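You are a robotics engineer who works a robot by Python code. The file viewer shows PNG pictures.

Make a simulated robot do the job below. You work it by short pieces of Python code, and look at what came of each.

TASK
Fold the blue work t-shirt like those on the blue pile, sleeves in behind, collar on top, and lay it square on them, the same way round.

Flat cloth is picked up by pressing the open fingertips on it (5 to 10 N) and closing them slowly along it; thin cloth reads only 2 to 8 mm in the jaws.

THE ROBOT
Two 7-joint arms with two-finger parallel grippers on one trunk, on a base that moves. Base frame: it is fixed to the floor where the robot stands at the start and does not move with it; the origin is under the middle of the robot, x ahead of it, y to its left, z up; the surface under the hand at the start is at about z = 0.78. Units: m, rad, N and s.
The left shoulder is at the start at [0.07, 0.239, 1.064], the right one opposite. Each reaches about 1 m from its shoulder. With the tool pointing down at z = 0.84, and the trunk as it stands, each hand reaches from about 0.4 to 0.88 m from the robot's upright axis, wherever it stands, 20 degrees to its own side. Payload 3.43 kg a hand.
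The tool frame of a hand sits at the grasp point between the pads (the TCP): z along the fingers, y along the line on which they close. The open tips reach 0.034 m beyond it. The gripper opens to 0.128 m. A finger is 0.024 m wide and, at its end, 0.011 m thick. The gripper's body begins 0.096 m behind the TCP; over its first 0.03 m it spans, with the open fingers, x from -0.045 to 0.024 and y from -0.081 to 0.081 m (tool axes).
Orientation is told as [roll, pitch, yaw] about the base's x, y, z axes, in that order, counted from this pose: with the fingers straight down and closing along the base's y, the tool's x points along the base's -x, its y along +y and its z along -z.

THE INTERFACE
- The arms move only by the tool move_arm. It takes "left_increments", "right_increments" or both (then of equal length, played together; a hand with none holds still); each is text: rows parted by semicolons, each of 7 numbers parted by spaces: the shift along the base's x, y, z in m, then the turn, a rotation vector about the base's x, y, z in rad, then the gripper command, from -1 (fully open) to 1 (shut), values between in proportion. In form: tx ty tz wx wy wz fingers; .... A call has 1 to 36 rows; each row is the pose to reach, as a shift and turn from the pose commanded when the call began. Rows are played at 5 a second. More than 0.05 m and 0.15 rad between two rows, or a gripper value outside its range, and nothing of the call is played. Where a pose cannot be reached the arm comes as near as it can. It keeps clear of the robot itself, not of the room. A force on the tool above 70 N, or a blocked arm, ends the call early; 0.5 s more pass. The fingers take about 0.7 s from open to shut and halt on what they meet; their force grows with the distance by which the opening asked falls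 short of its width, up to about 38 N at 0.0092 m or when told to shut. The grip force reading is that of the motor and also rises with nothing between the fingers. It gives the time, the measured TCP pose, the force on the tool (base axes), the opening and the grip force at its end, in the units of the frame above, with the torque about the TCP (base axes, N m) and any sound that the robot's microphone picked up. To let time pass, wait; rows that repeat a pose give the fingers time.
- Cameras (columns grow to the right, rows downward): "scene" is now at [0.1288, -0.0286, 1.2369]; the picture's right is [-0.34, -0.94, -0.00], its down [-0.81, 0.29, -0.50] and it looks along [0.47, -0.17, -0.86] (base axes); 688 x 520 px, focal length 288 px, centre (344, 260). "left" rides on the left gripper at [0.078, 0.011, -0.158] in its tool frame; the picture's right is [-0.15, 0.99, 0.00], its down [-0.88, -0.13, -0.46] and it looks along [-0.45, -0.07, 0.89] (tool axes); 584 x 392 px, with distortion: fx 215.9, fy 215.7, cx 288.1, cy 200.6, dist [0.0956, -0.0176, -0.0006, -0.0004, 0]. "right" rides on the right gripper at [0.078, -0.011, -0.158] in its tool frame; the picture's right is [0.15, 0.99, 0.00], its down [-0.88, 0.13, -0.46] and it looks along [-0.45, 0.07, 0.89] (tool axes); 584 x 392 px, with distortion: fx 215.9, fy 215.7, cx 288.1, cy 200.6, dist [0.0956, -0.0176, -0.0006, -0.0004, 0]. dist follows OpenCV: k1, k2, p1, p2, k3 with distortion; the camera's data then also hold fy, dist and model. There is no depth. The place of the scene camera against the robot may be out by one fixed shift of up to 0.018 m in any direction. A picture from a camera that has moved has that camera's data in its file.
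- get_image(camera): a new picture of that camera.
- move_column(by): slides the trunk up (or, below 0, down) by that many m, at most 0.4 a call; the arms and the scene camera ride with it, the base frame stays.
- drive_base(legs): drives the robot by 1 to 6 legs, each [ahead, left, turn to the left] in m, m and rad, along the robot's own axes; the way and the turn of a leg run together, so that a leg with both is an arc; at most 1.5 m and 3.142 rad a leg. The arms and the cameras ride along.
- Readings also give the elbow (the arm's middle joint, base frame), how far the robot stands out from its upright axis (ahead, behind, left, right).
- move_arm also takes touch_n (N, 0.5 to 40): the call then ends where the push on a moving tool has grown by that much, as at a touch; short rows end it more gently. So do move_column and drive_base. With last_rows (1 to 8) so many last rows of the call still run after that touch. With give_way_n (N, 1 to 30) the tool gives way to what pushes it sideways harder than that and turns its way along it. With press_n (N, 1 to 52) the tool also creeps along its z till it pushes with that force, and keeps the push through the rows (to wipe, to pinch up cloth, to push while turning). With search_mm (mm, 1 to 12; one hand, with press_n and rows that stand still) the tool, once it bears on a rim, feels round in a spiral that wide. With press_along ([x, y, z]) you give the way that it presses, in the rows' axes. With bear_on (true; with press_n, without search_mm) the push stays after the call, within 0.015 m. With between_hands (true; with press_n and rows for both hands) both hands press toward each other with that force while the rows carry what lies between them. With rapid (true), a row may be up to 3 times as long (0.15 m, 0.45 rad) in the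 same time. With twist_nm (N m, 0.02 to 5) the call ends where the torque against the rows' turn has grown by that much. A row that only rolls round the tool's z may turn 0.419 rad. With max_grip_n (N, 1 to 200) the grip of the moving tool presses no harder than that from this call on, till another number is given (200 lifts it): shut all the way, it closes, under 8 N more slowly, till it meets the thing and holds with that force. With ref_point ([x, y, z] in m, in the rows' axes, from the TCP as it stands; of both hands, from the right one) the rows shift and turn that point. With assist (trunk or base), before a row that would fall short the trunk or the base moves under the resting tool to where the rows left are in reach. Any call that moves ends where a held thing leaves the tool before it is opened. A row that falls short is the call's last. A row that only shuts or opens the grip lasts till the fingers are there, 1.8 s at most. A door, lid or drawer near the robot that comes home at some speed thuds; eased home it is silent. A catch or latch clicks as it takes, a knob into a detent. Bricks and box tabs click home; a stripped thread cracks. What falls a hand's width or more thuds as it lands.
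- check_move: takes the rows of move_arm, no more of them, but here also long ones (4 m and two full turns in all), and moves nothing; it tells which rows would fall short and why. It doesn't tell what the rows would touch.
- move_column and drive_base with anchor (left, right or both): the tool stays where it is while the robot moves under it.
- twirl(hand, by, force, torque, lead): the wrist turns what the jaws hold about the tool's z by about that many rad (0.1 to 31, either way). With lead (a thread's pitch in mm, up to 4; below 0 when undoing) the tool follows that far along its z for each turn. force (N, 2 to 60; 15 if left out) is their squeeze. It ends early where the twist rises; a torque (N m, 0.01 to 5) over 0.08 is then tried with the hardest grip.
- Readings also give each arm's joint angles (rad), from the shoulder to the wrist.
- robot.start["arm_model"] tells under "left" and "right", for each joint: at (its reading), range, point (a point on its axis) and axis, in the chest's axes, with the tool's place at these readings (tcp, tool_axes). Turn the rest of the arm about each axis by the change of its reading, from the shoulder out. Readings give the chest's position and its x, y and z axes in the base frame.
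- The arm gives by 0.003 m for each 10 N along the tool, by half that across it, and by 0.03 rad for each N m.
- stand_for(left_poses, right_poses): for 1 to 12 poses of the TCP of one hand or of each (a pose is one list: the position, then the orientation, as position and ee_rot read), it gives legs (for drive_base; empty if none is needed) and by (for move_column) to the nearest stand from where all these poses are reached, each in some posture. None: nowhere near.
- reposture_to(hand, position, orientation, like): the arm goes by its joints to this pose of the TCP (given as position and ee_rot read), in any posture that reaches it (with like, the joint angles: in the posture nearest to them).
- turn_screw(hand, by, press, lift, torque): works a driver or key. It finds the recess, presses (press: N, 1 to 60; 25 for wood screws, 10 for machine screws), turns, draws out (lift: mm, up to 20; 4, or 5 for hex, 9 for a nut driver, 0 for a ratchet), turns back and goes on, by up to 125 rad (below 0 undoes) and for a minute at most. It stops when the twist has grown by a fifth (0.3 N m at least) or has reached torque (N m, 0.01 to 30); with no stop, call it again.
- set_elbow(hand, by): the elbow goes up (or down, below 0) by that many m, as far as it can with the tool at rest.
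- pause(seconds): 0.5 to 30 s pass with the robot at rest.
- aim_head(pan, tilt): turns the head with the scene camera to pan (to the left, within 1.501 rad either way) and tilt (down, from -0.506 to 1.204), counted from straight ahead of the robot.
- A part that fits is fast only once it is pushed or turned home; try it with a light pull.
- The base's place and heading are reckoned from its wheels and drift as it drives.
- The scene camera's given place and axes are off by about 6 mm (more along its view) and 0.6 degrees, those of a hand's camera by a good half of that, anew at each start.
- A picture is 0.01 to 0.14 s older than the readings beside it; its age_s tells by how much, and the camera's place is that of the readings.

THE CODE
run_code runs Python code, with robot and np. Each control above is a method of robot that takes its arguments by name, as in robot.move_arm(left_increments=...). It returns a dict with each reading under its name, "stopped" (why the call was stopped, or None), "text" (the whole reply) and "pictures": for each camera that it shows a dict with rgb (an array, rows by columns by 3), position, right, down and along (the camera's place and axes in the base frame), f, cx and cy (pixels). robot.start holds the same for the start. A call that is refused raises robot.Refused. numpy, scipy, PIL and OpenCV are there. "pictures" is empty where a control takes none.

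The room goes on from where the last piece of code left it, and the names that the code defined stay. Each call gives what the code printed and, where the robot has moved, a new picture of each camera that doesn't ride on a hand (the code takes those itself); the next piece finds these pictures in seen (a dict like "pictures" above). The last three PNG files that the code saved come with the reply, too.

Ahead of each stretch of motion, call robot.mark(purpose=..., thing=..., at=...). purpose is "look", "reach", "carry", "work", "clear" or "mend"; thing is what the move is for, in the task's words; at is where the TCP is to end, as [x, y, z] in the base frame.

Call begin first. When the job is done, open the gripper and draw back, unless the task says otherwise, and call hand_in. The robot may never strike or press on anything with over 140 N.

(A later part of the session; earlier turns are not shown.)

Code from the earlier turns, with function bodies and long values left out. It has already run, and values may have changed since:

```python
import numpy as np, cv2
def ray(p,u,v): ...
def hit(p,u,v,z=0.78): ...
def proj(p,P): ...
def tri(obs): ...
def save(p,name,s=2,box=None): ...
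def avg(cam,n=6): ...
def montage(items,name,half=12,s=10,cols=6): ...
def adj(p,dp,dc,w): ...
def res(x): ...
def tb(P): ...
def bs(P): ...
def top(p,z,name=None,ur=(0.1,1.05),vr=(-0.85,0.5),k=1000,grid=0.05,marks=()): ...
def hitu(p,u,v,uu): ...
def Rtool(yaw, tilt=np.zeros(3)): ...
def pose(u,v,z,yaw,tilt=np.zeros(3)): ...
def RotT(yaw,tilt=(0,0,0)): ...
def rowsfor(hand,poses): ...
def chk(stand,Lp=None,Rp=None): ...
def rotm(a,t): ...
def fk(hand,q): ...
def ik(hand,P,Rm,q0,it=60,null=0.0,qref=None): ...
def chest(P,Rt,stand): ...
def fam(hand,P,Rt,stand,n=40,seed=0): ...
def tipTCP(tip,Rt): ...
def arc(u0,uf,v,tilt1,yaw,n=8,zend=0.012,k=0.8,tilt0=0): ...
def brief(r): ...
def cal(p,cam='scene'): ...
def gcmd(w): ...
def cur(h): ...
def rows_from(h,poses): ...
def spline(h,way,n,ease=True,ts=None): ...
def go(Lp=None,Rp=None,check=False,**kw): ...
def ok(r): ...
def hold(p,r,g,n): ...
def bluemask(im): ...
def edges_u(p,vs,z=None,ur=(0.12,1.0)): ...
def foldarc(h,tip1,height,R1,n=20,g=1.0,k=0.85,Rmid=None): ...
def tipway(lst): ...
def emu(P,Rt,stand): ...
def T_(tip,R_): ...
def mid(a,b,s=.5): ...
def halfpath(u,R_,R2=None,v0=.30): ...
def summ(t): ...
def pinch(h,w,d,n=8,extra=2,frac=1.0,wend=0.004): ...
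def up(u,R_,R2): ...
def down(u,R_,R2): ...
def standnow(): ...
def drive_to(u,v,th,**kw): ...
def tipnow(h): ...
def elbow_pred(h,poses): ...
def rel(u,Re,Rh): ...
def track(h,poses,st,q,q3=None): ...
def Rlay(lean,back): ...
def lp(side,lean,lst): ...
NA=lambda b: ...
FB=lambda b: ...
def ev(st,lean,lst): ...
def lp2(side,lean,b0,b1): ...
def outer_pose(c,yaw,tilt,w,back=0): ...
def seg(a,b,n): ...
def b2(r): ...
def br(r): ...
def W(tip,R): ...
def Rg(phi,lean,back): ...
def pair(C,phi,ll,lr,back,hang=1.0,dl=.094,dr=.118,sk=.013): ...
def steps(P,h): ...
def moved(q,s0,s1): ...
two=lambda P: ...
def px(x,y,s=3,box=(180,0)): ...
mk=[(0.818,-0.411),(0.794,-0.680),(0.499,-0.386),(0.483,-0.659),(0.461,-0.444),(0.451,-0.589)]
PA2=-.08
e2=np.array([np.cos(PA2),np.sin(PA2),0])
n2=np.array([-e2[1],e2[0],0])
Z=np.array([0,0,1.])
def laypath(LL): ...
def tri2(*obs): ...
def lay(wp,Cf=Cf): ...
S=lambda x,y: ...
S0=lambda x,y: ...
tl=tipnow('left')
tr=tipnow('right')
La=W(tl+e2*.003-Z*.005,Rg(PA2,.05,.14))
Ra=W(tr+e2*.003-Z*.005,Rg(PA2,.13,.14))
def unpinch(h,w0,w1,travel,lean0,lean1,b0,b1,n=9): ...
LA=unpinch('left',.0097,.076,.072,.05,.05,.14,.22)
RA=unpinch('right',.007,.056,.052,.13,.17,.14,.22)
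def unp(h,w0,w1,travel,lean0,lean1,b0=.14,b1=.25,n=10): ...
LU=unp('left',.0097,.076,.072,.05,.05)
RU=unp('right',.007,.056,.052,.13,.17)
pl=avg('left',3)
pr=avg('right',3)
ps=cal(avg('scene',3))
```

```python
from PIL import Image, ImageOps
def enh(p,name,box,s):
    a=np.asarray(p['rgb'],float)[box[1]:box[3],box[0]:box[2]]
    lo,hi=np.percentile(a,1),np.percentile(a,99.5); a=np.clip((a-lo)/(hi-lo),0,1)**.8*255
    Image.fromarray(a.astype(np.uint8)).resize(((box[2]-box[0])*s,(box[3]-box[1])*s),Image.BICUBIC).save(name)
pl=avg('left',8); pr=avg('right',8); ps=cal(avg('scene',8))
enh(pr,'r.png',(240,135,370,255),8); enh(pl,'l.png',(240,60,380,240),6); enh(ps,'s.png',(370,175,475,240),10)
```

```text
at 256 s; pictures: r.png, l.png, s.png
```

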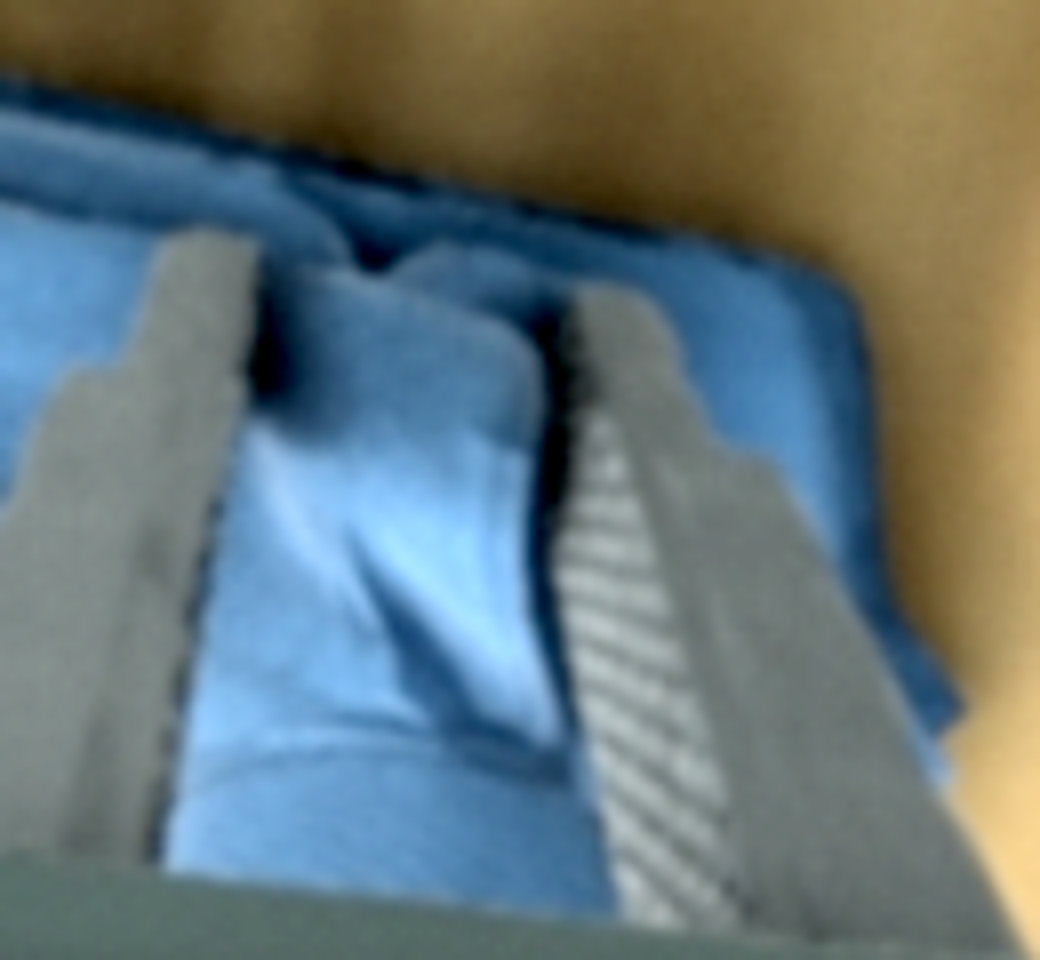

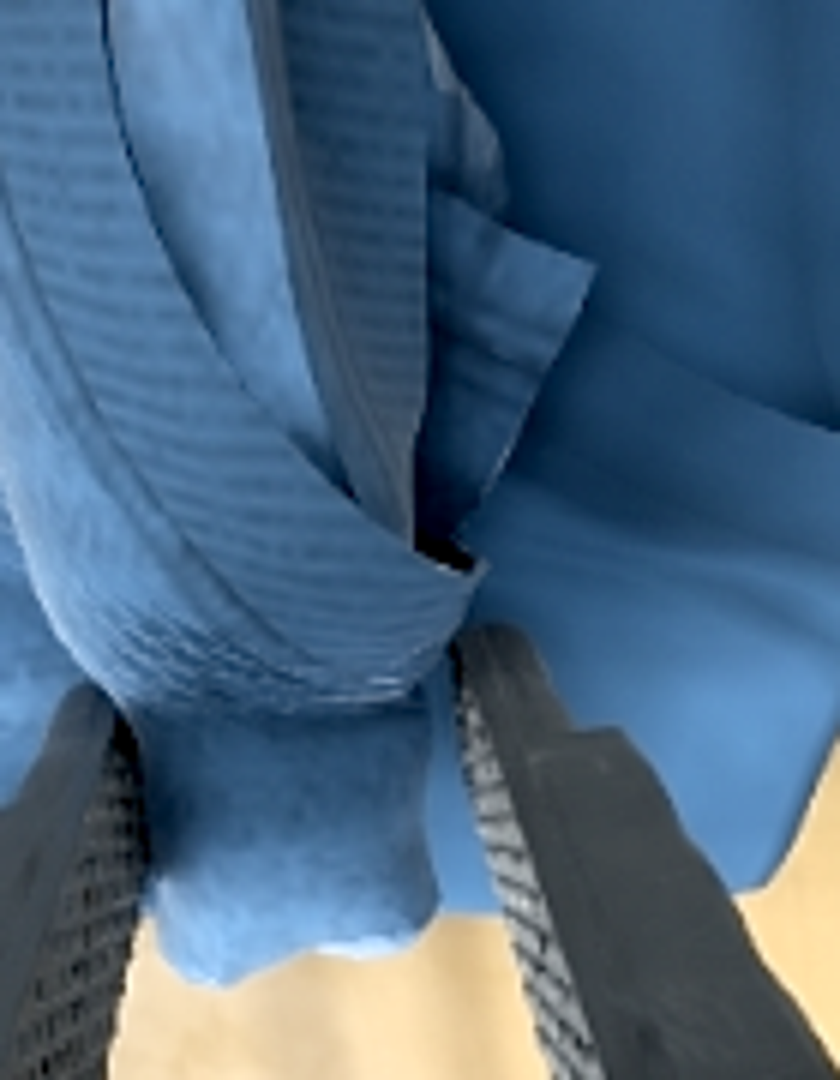

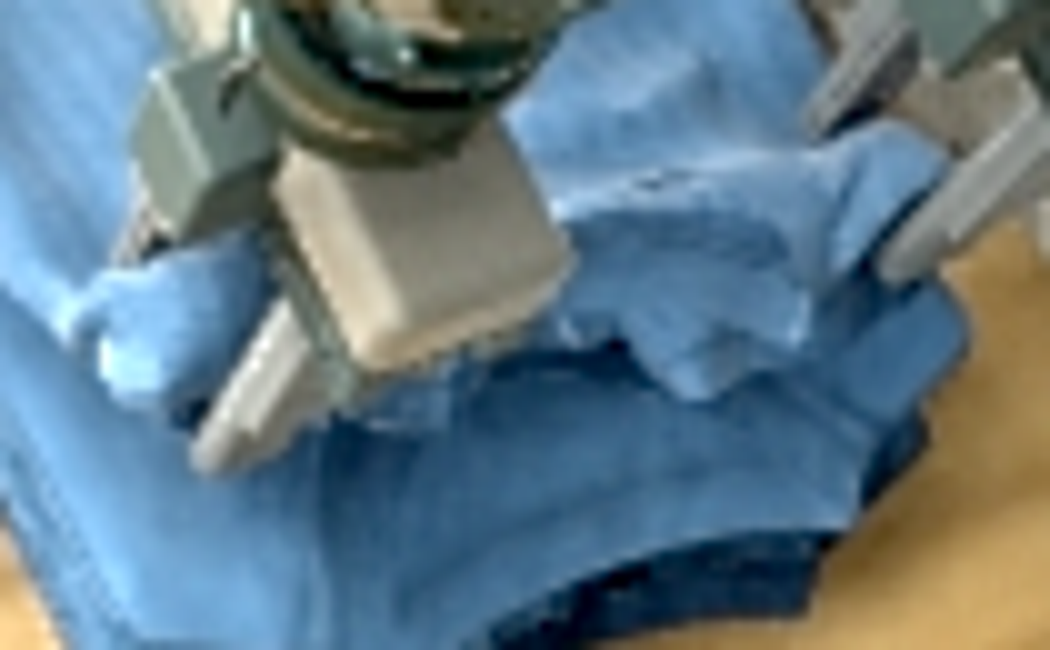

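```python
ya=lambda b:e2*np.cos(b)+Z*np.sin(b)
def OP(c,w,b,l):
    q=T_(np.array(c)+(w/2+.011)*ya(b),Rg(PA2,l,b)); return (q[0],q[1],gcmd(w))
cl=tipnow('left')-(.0472/2+.011)*ya(.25); cr=tipnow('right')-(.0363/2+.011)*ya(.25); print(cl,cr)
cl2=cl+e2*.022-n2*.003; cr2=cr+e2*.014
LA=[OP(cl+e2*.004+Z*.004,.053,.26,.05),OP(cl+e2*.013+Z*.005-n2*.002,.058,.27,.04),OP(cl2+Z*.003,.06,.28,.03),OP(cl2-Z*.001,.06,.28,.03)]
RA=[OP(cr+e2*.003+Z*.004,.045,.26,.15),OP(cr+e2*.009+Z*.005,.054,.27,.15),OP(cr2+Z*.003,.06,.28,.15),OP(cr2-Z*.001,.06,.28,.15)]
print(steps(LA,'left'),steps(RA,'right'))
robot.mark(purpose='mend',thing='blue work t-shirt (pleat at the hem)',at=[float(x) for x in bs(RA[-1][0])])
r=go(LA,RA)
pl_,Rl_=cur('left'); pr_,Rr_=cur('right')
r=go(hold(pl_-Z*.002,Rl_,gcmd(.06),4),hold(pr_-Z*.002,Rr_,gcmd(.06),4),press_n=4,press_along=[0,0,-1])
print(tipnow('left')-(.041)*ya(.28),tipnow('right')-.041*ya(.28))
pl=avg('left',4); pr=avg('right',4); ps=cal(avg('scene',4))
enh(pr,'r.png',(230,135,380,255),7); enh(pl,'l.png',(230,60,390,240),6); enh(ps,'s.png',(370,175,475,240),10)
```

```text
[ 0.534 -0.429  0.85 ] [ 0.501 -0.643  0.848]
[0.011 0.014] [0.01 0.01]
t 257.4 stopped: None
  left tb [ 0.585 -0.435  0.893] F [0.9 0.3 0.5] w 0.0612 gf 0.0 q [ 1.26 -0.14 -1.8   1.07 -2.06  1.28  0.19] el [ 0.54 -0.1   1.23]
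  right tb [ 0.546 -0.642  0.891] F [-0.2 -0.5 -0.6] w 0.0601 gf 0.1 q [ 1.04  0.74 -1.36  1.42  0.96 -1.14 -1.23] el [ 0.15 -0.63  1.2 ]
   {"left joints allow a turn about the tool's z of": [3.142, -3.142], "right joints allow a turn about the tool's z of": [5.585, -1.92], 'robot x, y, heading': [0.0532, -0.0374, -0.81], 'chest position': [0.0519, -0.0422, 1.3652]}
t 258.9 stopped: None
  left tb [ 0.585 -0.434  0.887] F [ 1.1 -0.1  0.9] w 0.0601 gf 0.1 q [ 1.25 -0.15 -1.8   1.05 -2.06  1.27  0.18] el [ 0.54 -0.1   1.23]
  right tb [ 0.546 -0.642  0.888] F [-0.2 -0.5  5.2] w 0.0601 gf 0.0 q [ 1.04  0.74 -1.36  1.41  0.96 -1.13 -1.24] el [ 0.16 -0.63  1.2 ]
   {"left joints allow a turn about the tool's z of": [3.142, -3.142], "right joints allow a turn about the tool's z of": [5.585, -1.92], 'robot x, y, heading': [0.0532, -0.0374, -0.812], 'chest position': [0.0516, -0.0414, 1.3652]}
[ 0.555 -0.433  0.843] [ 0.516 -0.644  0.844]
at 259 s; pictures: scene, r.png, l.png, s.png
```

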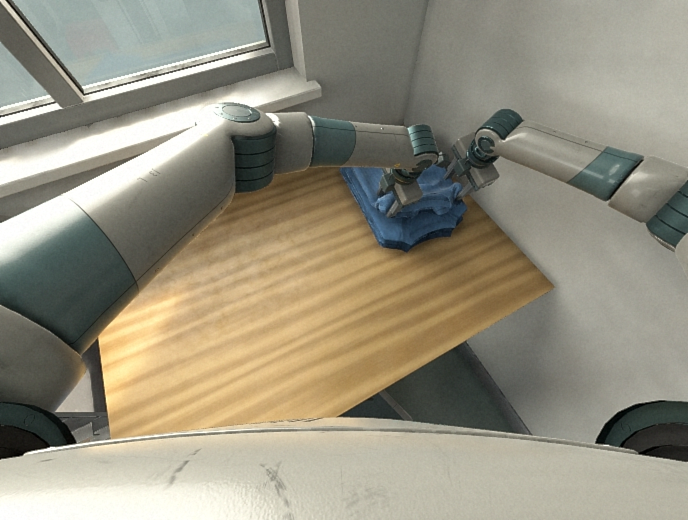

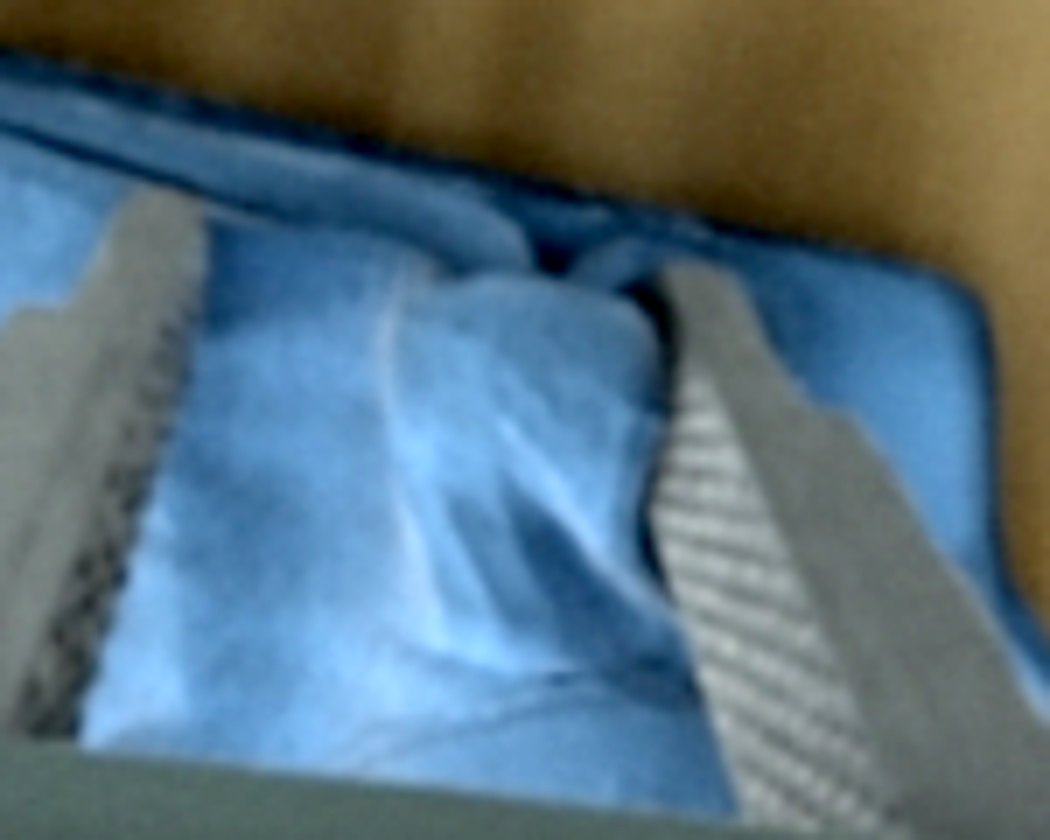

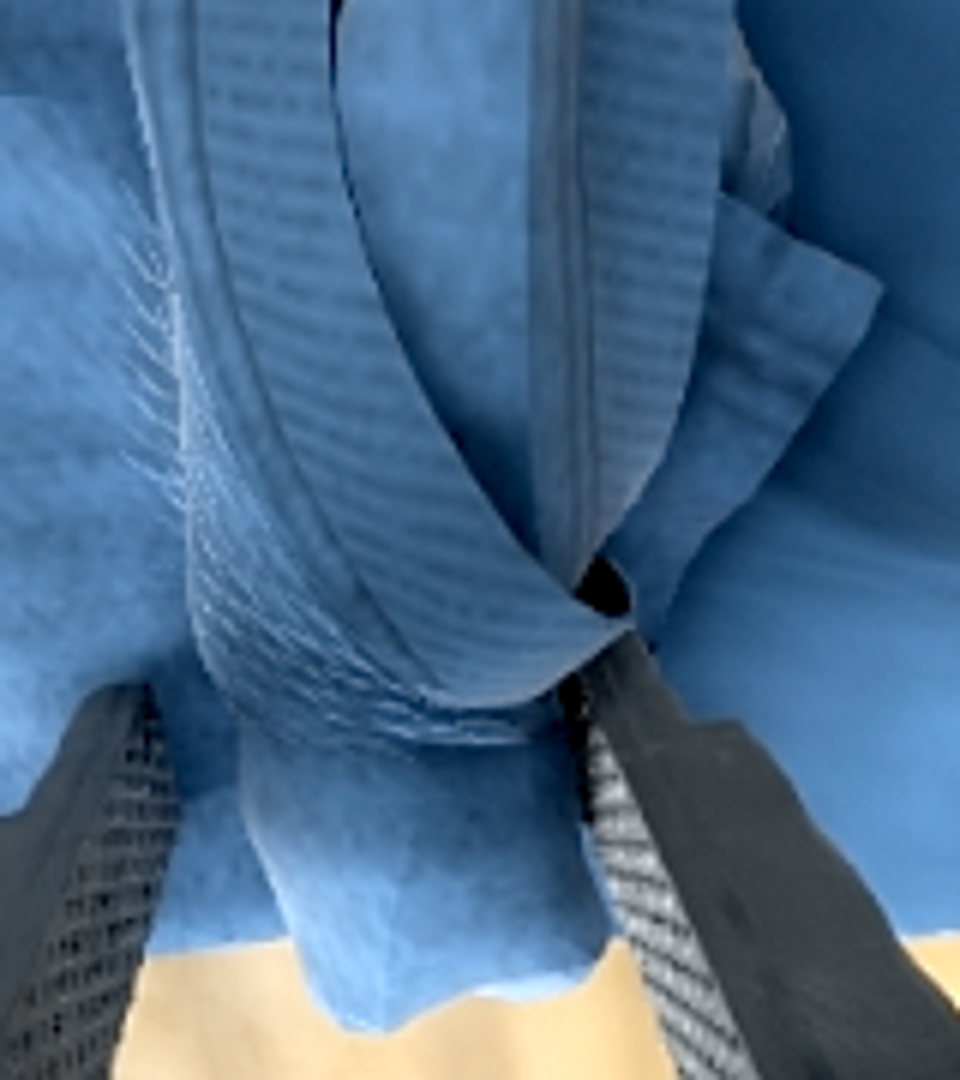

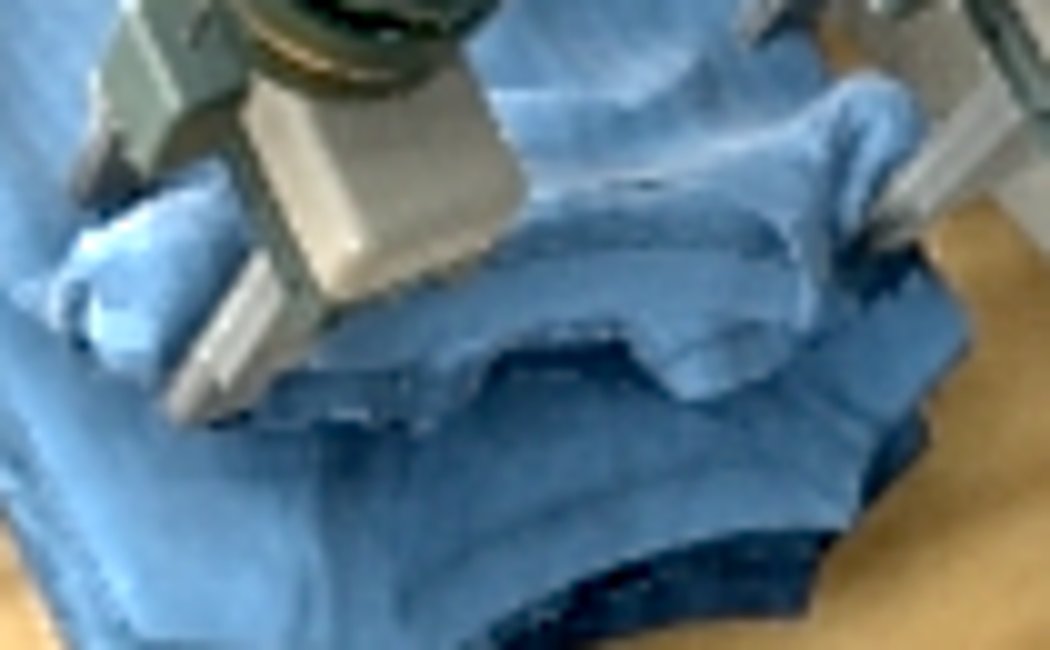

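```python
pl_,Rl_=cur('left')
d=e2*.004-n2*.003
LA=[(pl_+d*.6+Z*.0005,Rl_,gcmd(.06)),(pl_+d,Rl_,gcmd(.06))]+hold(pl_+d-Z*.002,Rl_,gcmd(.06),3)
r=go(LA,None,press_n=5,press_along=[0,0,-1])
print(tipnow('left')-(.041)*ya(.28),tipnow('right')-.041*ya(.28))
pl=avg('left',4); ps=cal(avg('scene',4))
enh(pl,'l.png',(230,60,390,240),6); enh(ps,'s.png',(370,175,475,240),10)
```

```text
t 260.5 stopped: None
  left tb [ 0.588 -0.438  0.885] F [0.4 3.1 5.8] w 0.0601 gf 0.0 q [ 1.24 -0.16 -1.8   1.01 -2.05  1.26  0.15] el [ 0.53 -0.1   1.23]
  right tb [ 0.546 -0.641  0.888] F [ 0.4 -1.1  5.2] w 0.0601 gf 0.0 q [ 1.03  0.74 -1.36  1.4   0.96 -1.13 -1.24] el [ 0.16 -0.63  1.2 ]
   {"left joints allow a turn about the tool's z of": [3.142, -3.142], 'robot x, y, heading': [0.0532, -0.0374, -0.81], 'chest position': [0.0513, -0.0405, 1.3653]}
[ 0.558 -0.437  0.841] [ 0.516 -0.644  0.844]
at 261 s; pictures: scene, l.png, s.png
```

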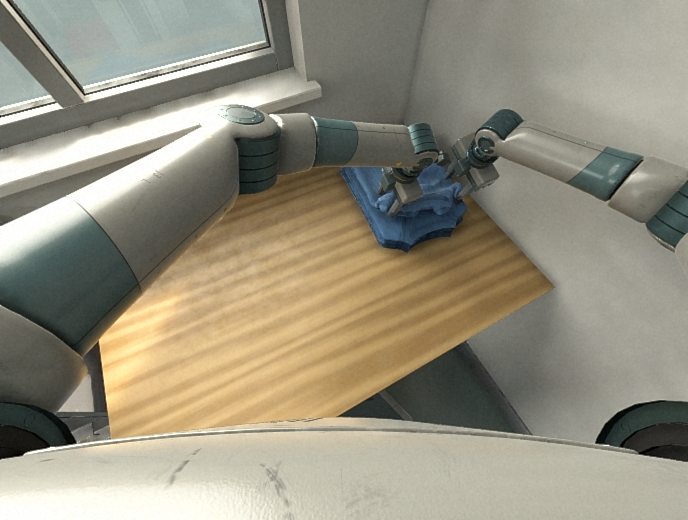

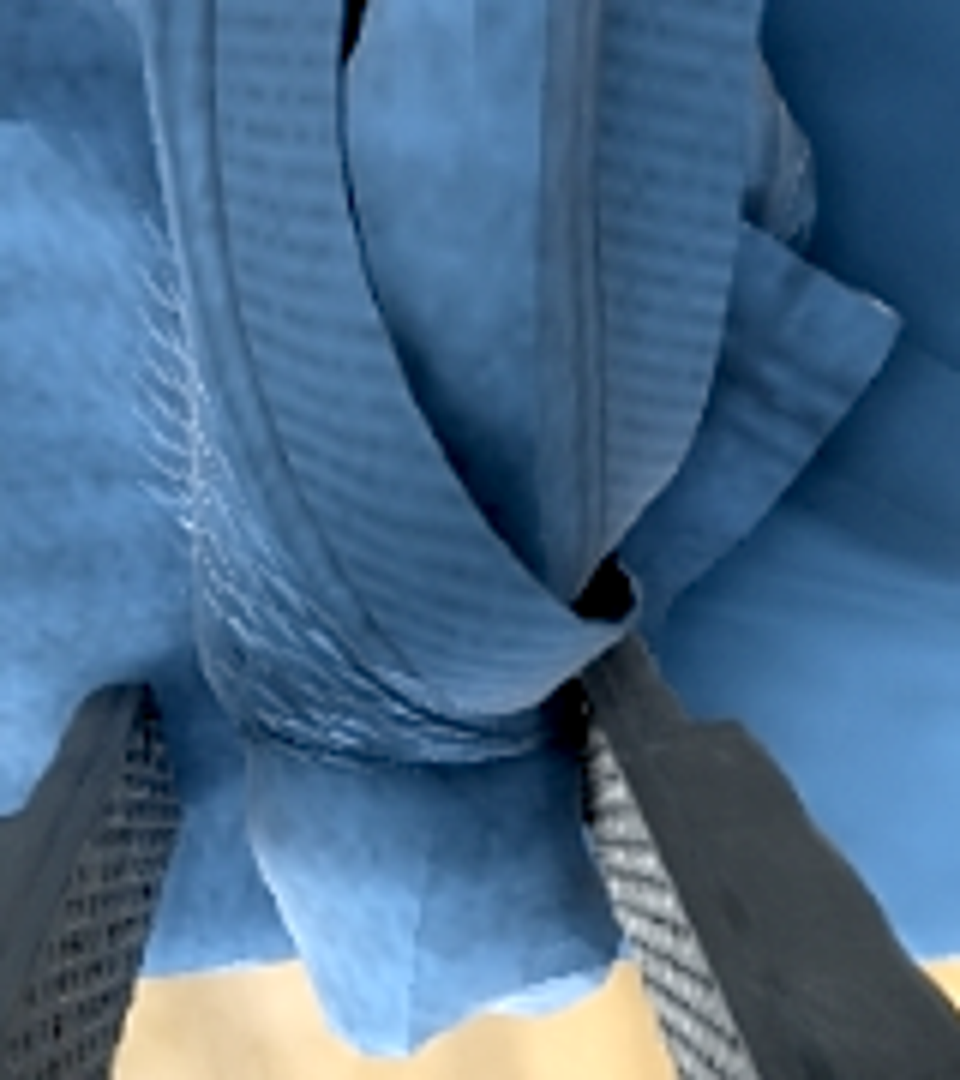

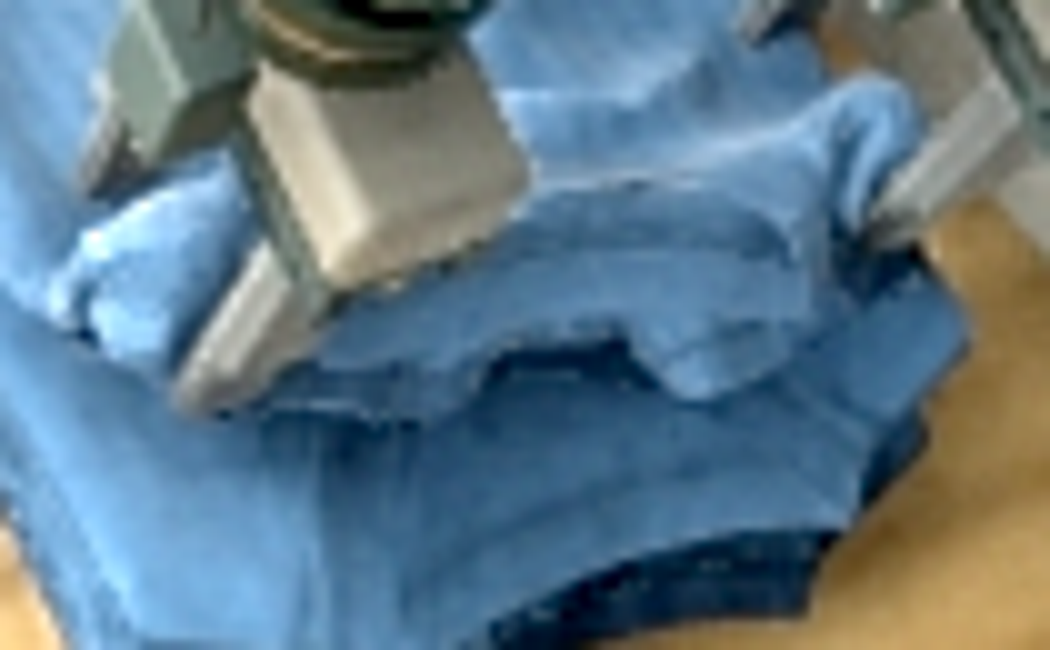

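```python
pl_,Rl_=cur('left')
LA=spline('left',[(pl_-e2*.025+n2*.003+Z*.0003,Rl_,gcmd(.06))],5); LA=[(a,b,gcmd(.06)) for a,b,c in LA]
robot.mark(purpose='mend',thing='blue work t-shirt (pleat at the hem)',at=[float(x) for x in bs(pl_-e2*.058+n2*.008)])
r=go(LA,None,press_n=4,press_along=[0,0,-1])
print(tipnow('left')-(.041)*ya(.28),tipnow('right')-.041*ya(.28))
pl=avg('left',4); ps=cal(avg('scene',4))
enh(pl,'l.png',(220,60,420,240),5); enh(ps,'s.png',(360,165,475,255),9)
```

```text
t 262.0 stopped: None
  left tb [ 0.565 -0.433  0.885] F [ 2.1 -1.1  2.9] w 0.0601 gf 0.1 q [ 1.24 -0.15 -1.81  1.1  -2.08  1.29  0.24] el [ 0.54 -0.1   1.22]
  right tb [ 0.546 -0.642  0.888] F [-0.5 -0.9  5.1] w 0.0601 gf 0.0 q [ 1.04  0.74 -1.36  1.41  0.96 -1.13 -1.24] el [ 0.16 -0.63  1.2 ]
   {"left joints allow a turn about the tool's z of": [3.316, -3.142], 'robot x, y, heading': [0.0532, -0.0375, -0.81], 'chest position': [0.0515, -0.0413, 1.3652]}
[ 0.535 -0.432  0.841] [ 0.516 -0.644  0.844]
at 264 s; pictures: scene, l.png, s.png
```

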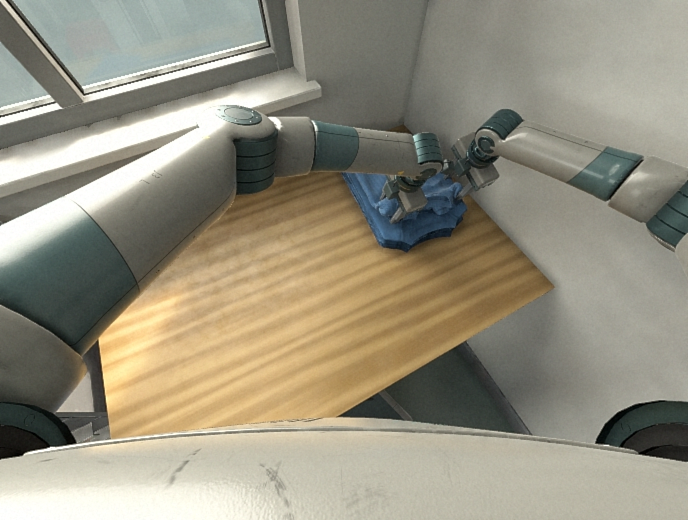

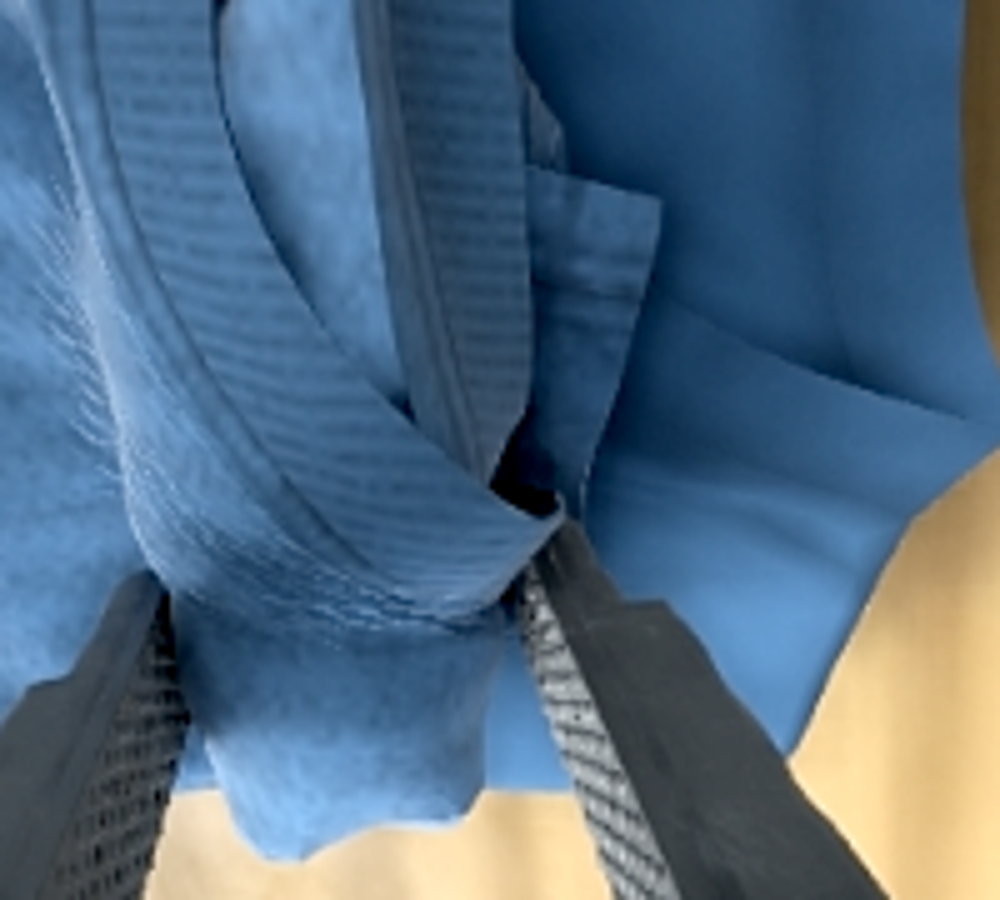

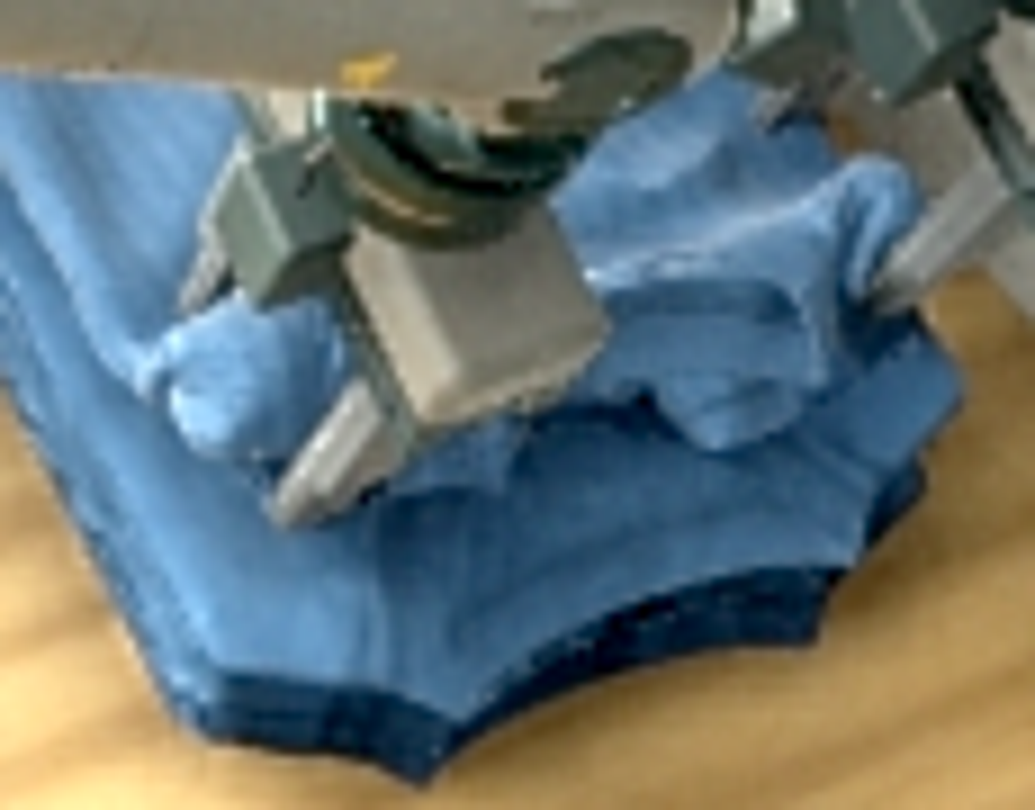

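```python
pl_,Rl_=cur('left')
LA=spline('left',[(pl_-e2*.036+n2*.005,Rl_,gcmd(.06))],6); LA=[(a,b,gcmd(.06)) for a,b,c in LA]
r=go(LA,None,press_n=4,press_along=[0,0,-1])
pr_,Rr_=cur('right')
Rn=Rg(PA2,.19,.26)
tgt=OP(tipnow('right')-.041*ya(.28)-e2*.036,.06,.26,.19)
RA=spline('right',[tgt],6); RA=[(a,b,gcmd(.06)) for a,b,c in RA]
print(np.array(elbow_pred('right',RA)[0])[:,1].round(3))
pl=avg('left',3); ps=cal(avg('scene',3))
enh(pl,'l.png',(200,40,420,240),5); enh(ps,'s.png',(360,165,475,255),9)
print(tipnow('left')-(.041)*ya(.28))
```

```text
t 269.2 stopped: None
  left tb [ 0.53  -0.426  0.885] F [ 4.  -0.3  4.5] w 0.0597 gf 0.1 q [ 1.24 -0.15 -1.83  1.21 -2.11  1.33  0.34] el [ 0.54 -0.1   1.22]
  right tb [ 0.546 -0.642  0.888] F [-0.1 -0.6  4.4] w 0.0601 gf 0.0 q [ 1.04  0.74 -1.36  1.41  0.96 -1.13 -1.24] el [ 0.16 -0.63  1.2 ]
   {"left joints allow a turn about the tool's z of": [3.316, -3.142], 'robot x, y, heading': [0.0533, -0.0374, -0.81], 'chest position': [0.0516, -0.0412, 1.3652]}
[-0.629 -0.631 -0.633 -0.635 -0.636 -0.637]
[ 0.5   -0.424  0.841]
at 270 s; pictures: scene, l.png, s.png
```

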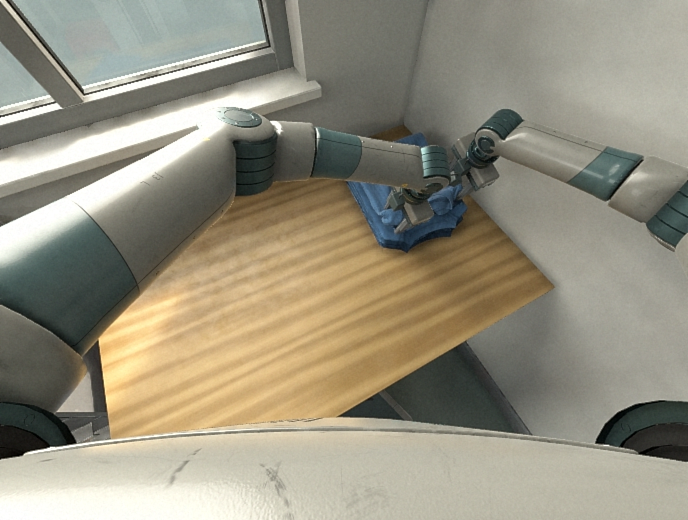

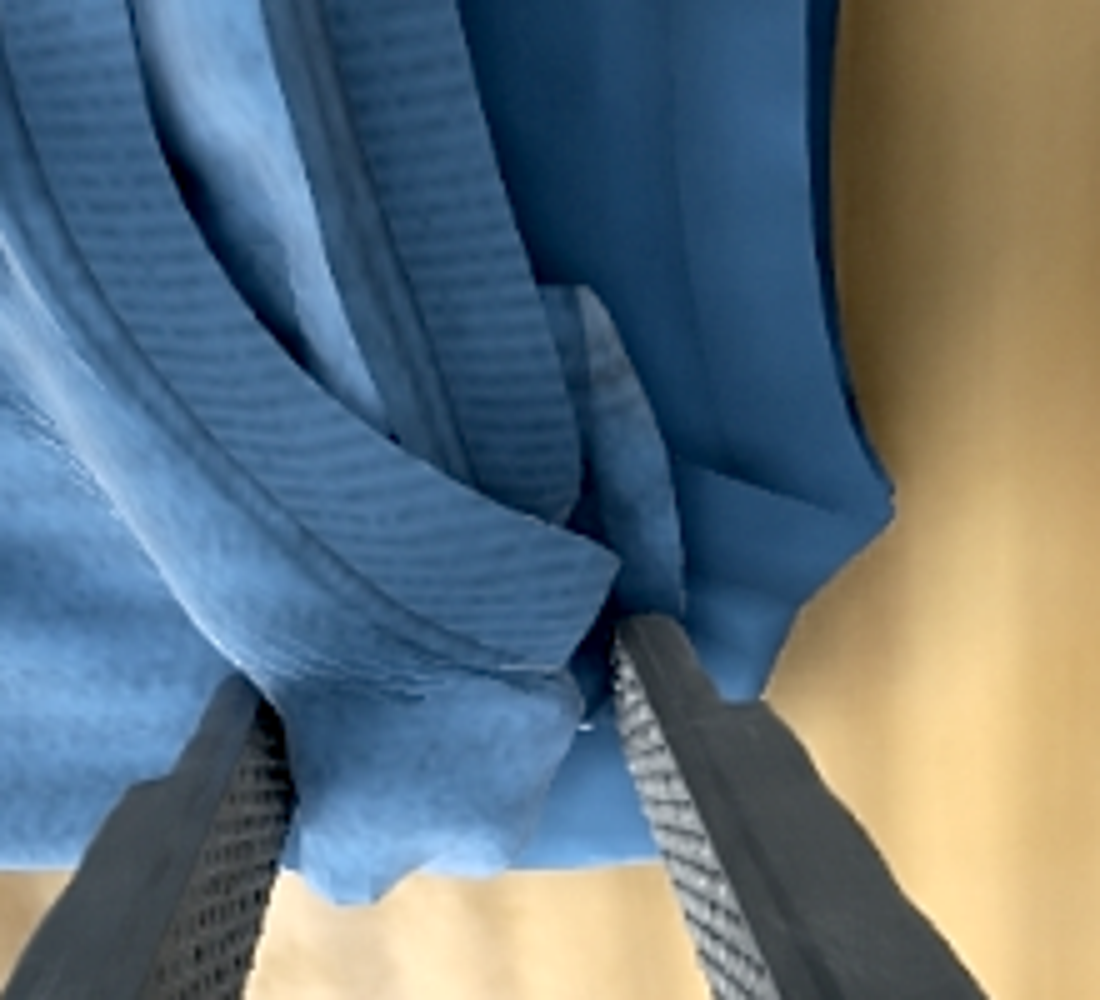

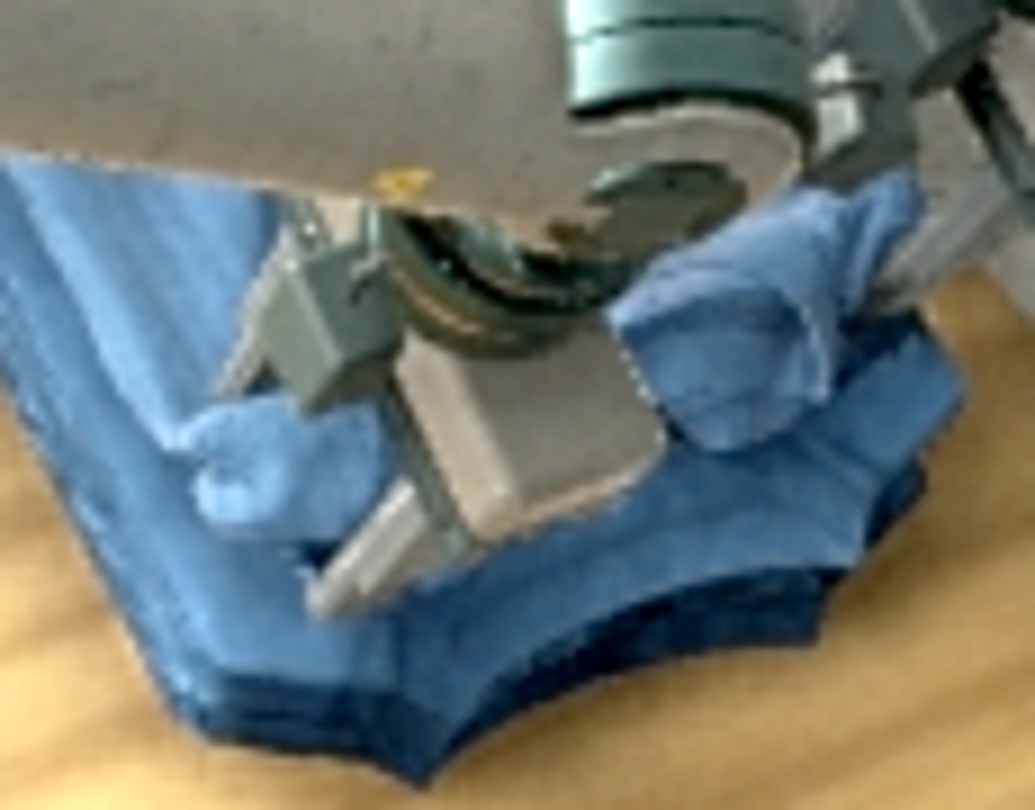

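```python
tgt=OP(tipnow('right')-.041*ya(.28)-e2*.036,.06,.26,.155)
RA=spline('right',[tgt],6); RA=[(a,b,gcmd(.06)) for a,b,c in RA]
print(np.array(elbow_pred('right',RA)[0])[:,1].round(3))
t=go(None,RA,check=True)['text']; assert 'every row is in reach' in t
robot.mark(purpose='mend',thing='blue work t-shirt (pleat at the hem)',at=[float(x) for x in bs(RA[-1][0])])
r=go(None,RA,press_n=4,press_along=[0,0,-1])
print(tipnow('right')-.041*ya(.26))
pl=avg('left',3); pr=avg('right',3); ps=cal(avg('scene',3))
save(pl,'l.png',2); enh(pr,'r.png',(100,90,400,260),4); enh(ps,'s.png',(360,165,475,255),9)
```

```text
[-0.629 -0.631 -0.634 -0.636 -0.638 -0.639]
check: every row is in reach
t 271.7 stopped: None
  left tb [ 0.53  -0.426  0.884] F [ 3.4 -0.3  4.8] w 0.0597 gf 0.0 q [ 1.24 -0.15 -1.83  1.21 -2.11  1.33  0.34] el [ 0.54 -0.1   1.22]
  right tb [ 0.512 -0.639  0.886] F [ 3.2 -0.7  2.9] w 0.0597 gf 0.1 q [ 1.    0.8  -1.36  1.51  0.95 -1.14 -1.19] el [ 0.13 -0.64  1.2 ]
   {"right joints allow a turn about the tool's z of": [5.585, -1.92], 'robot x, y, heading': [0.0533, -0.0374, -0.81], 'chest position': [0.0519, -0.0414, 1.3652]}
[ 0.482 -0.641  0.843]
at 273 s; pictures: scene, l.png, r.png, s.png
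```

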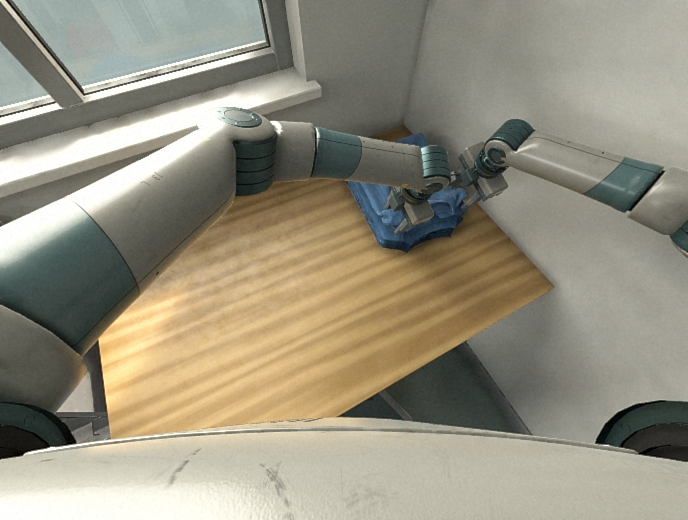

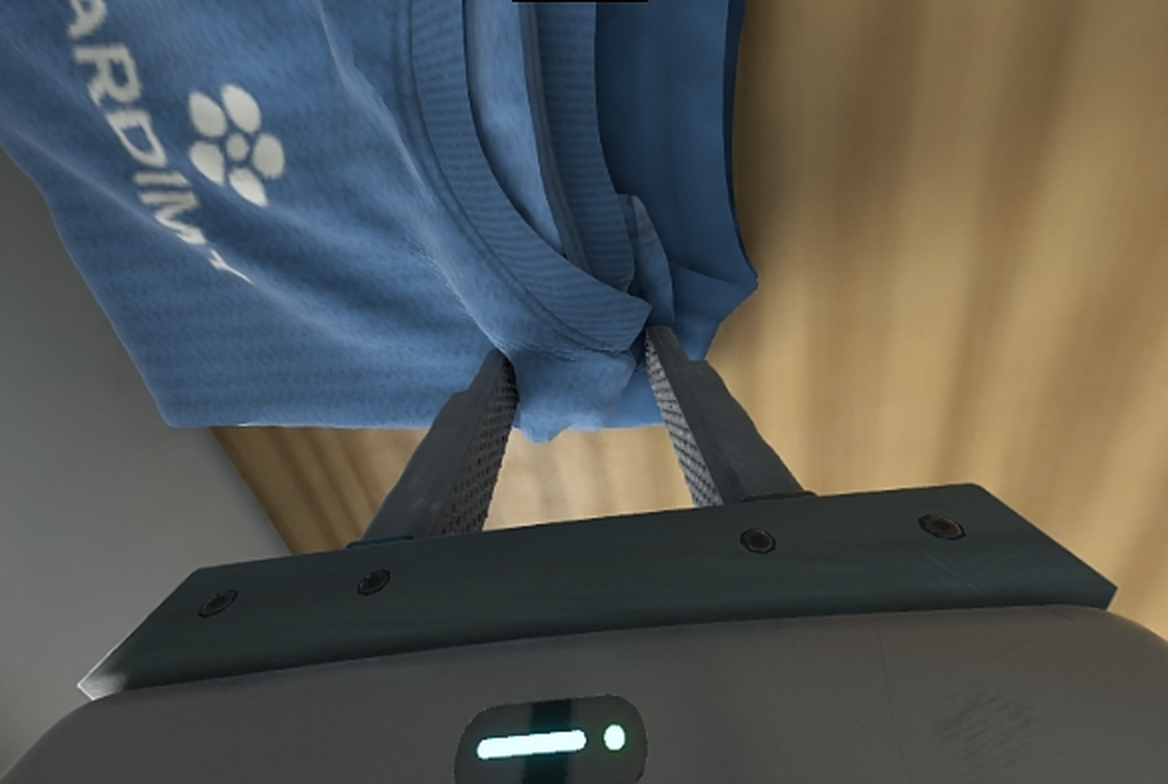

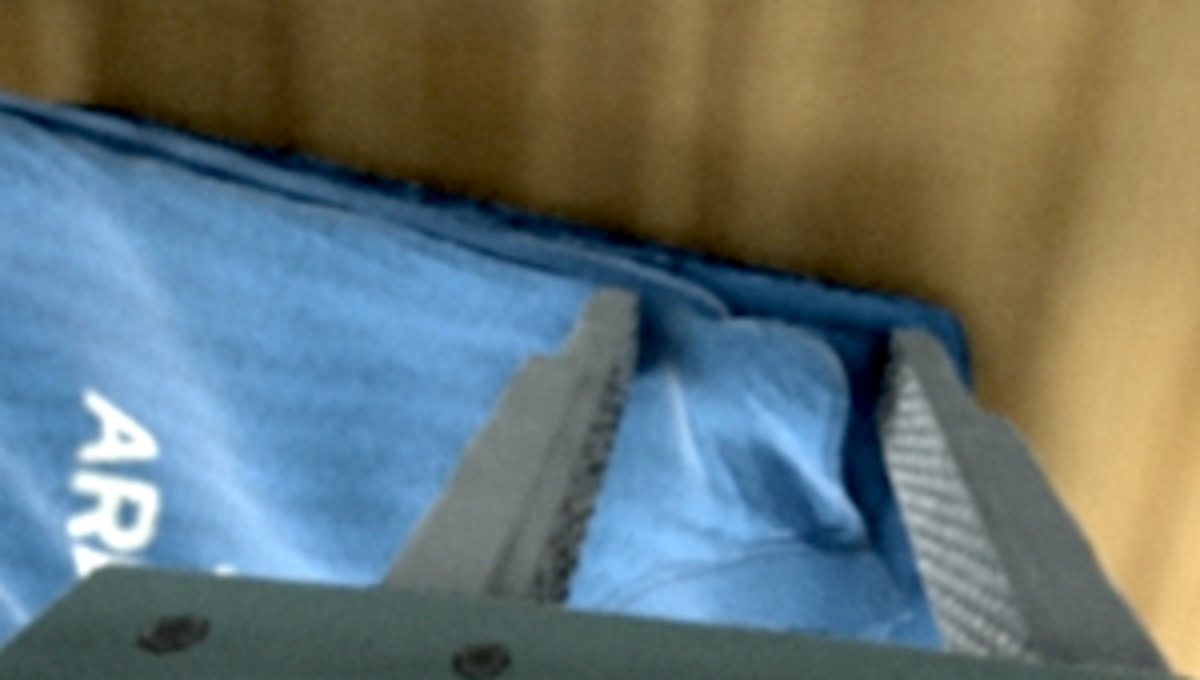

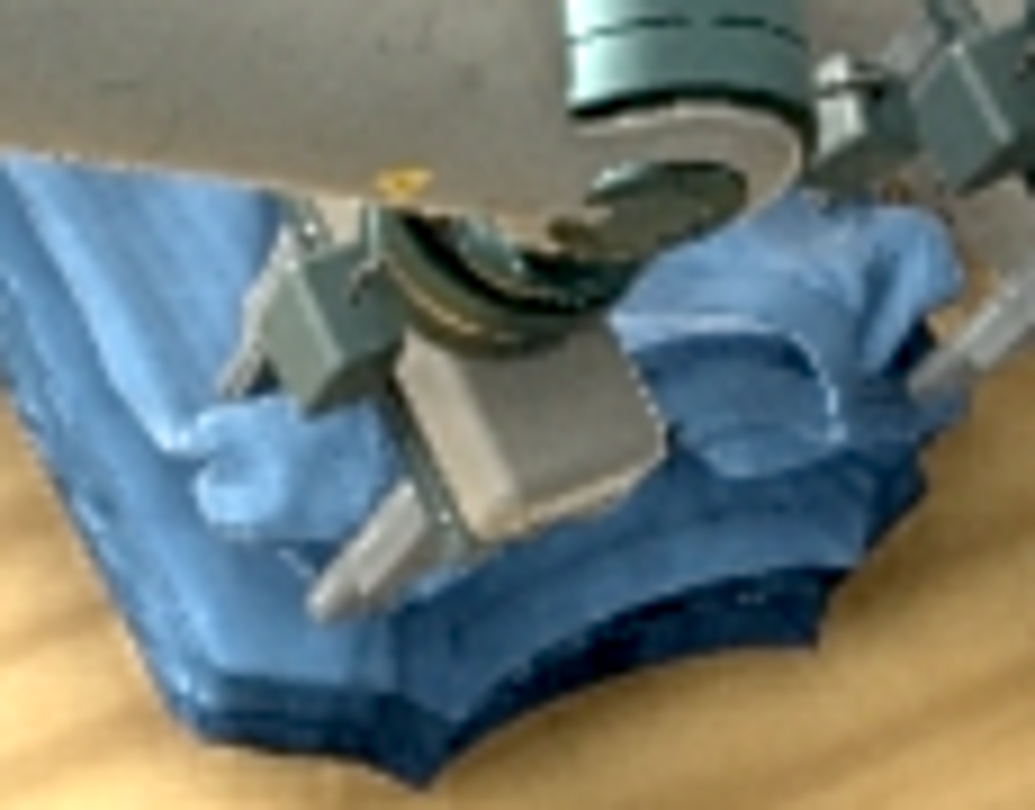

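```python
top(pl,.862,'tl.png',ur=(0.42,0.86),vr=(-0.72,-0.35),k=2300,grid=0.02,marks=mk)
top(pr,.858,'tr.png',ur=(0.42,0.86),vr=(-0.72,-0.35),k=2300,grid=0.02,marks=mk)
save(ps,'s.png',6,box=(325,115,490,265))
```

```text
at 273 s; pictures: tl.png, tr.png, s.png
```

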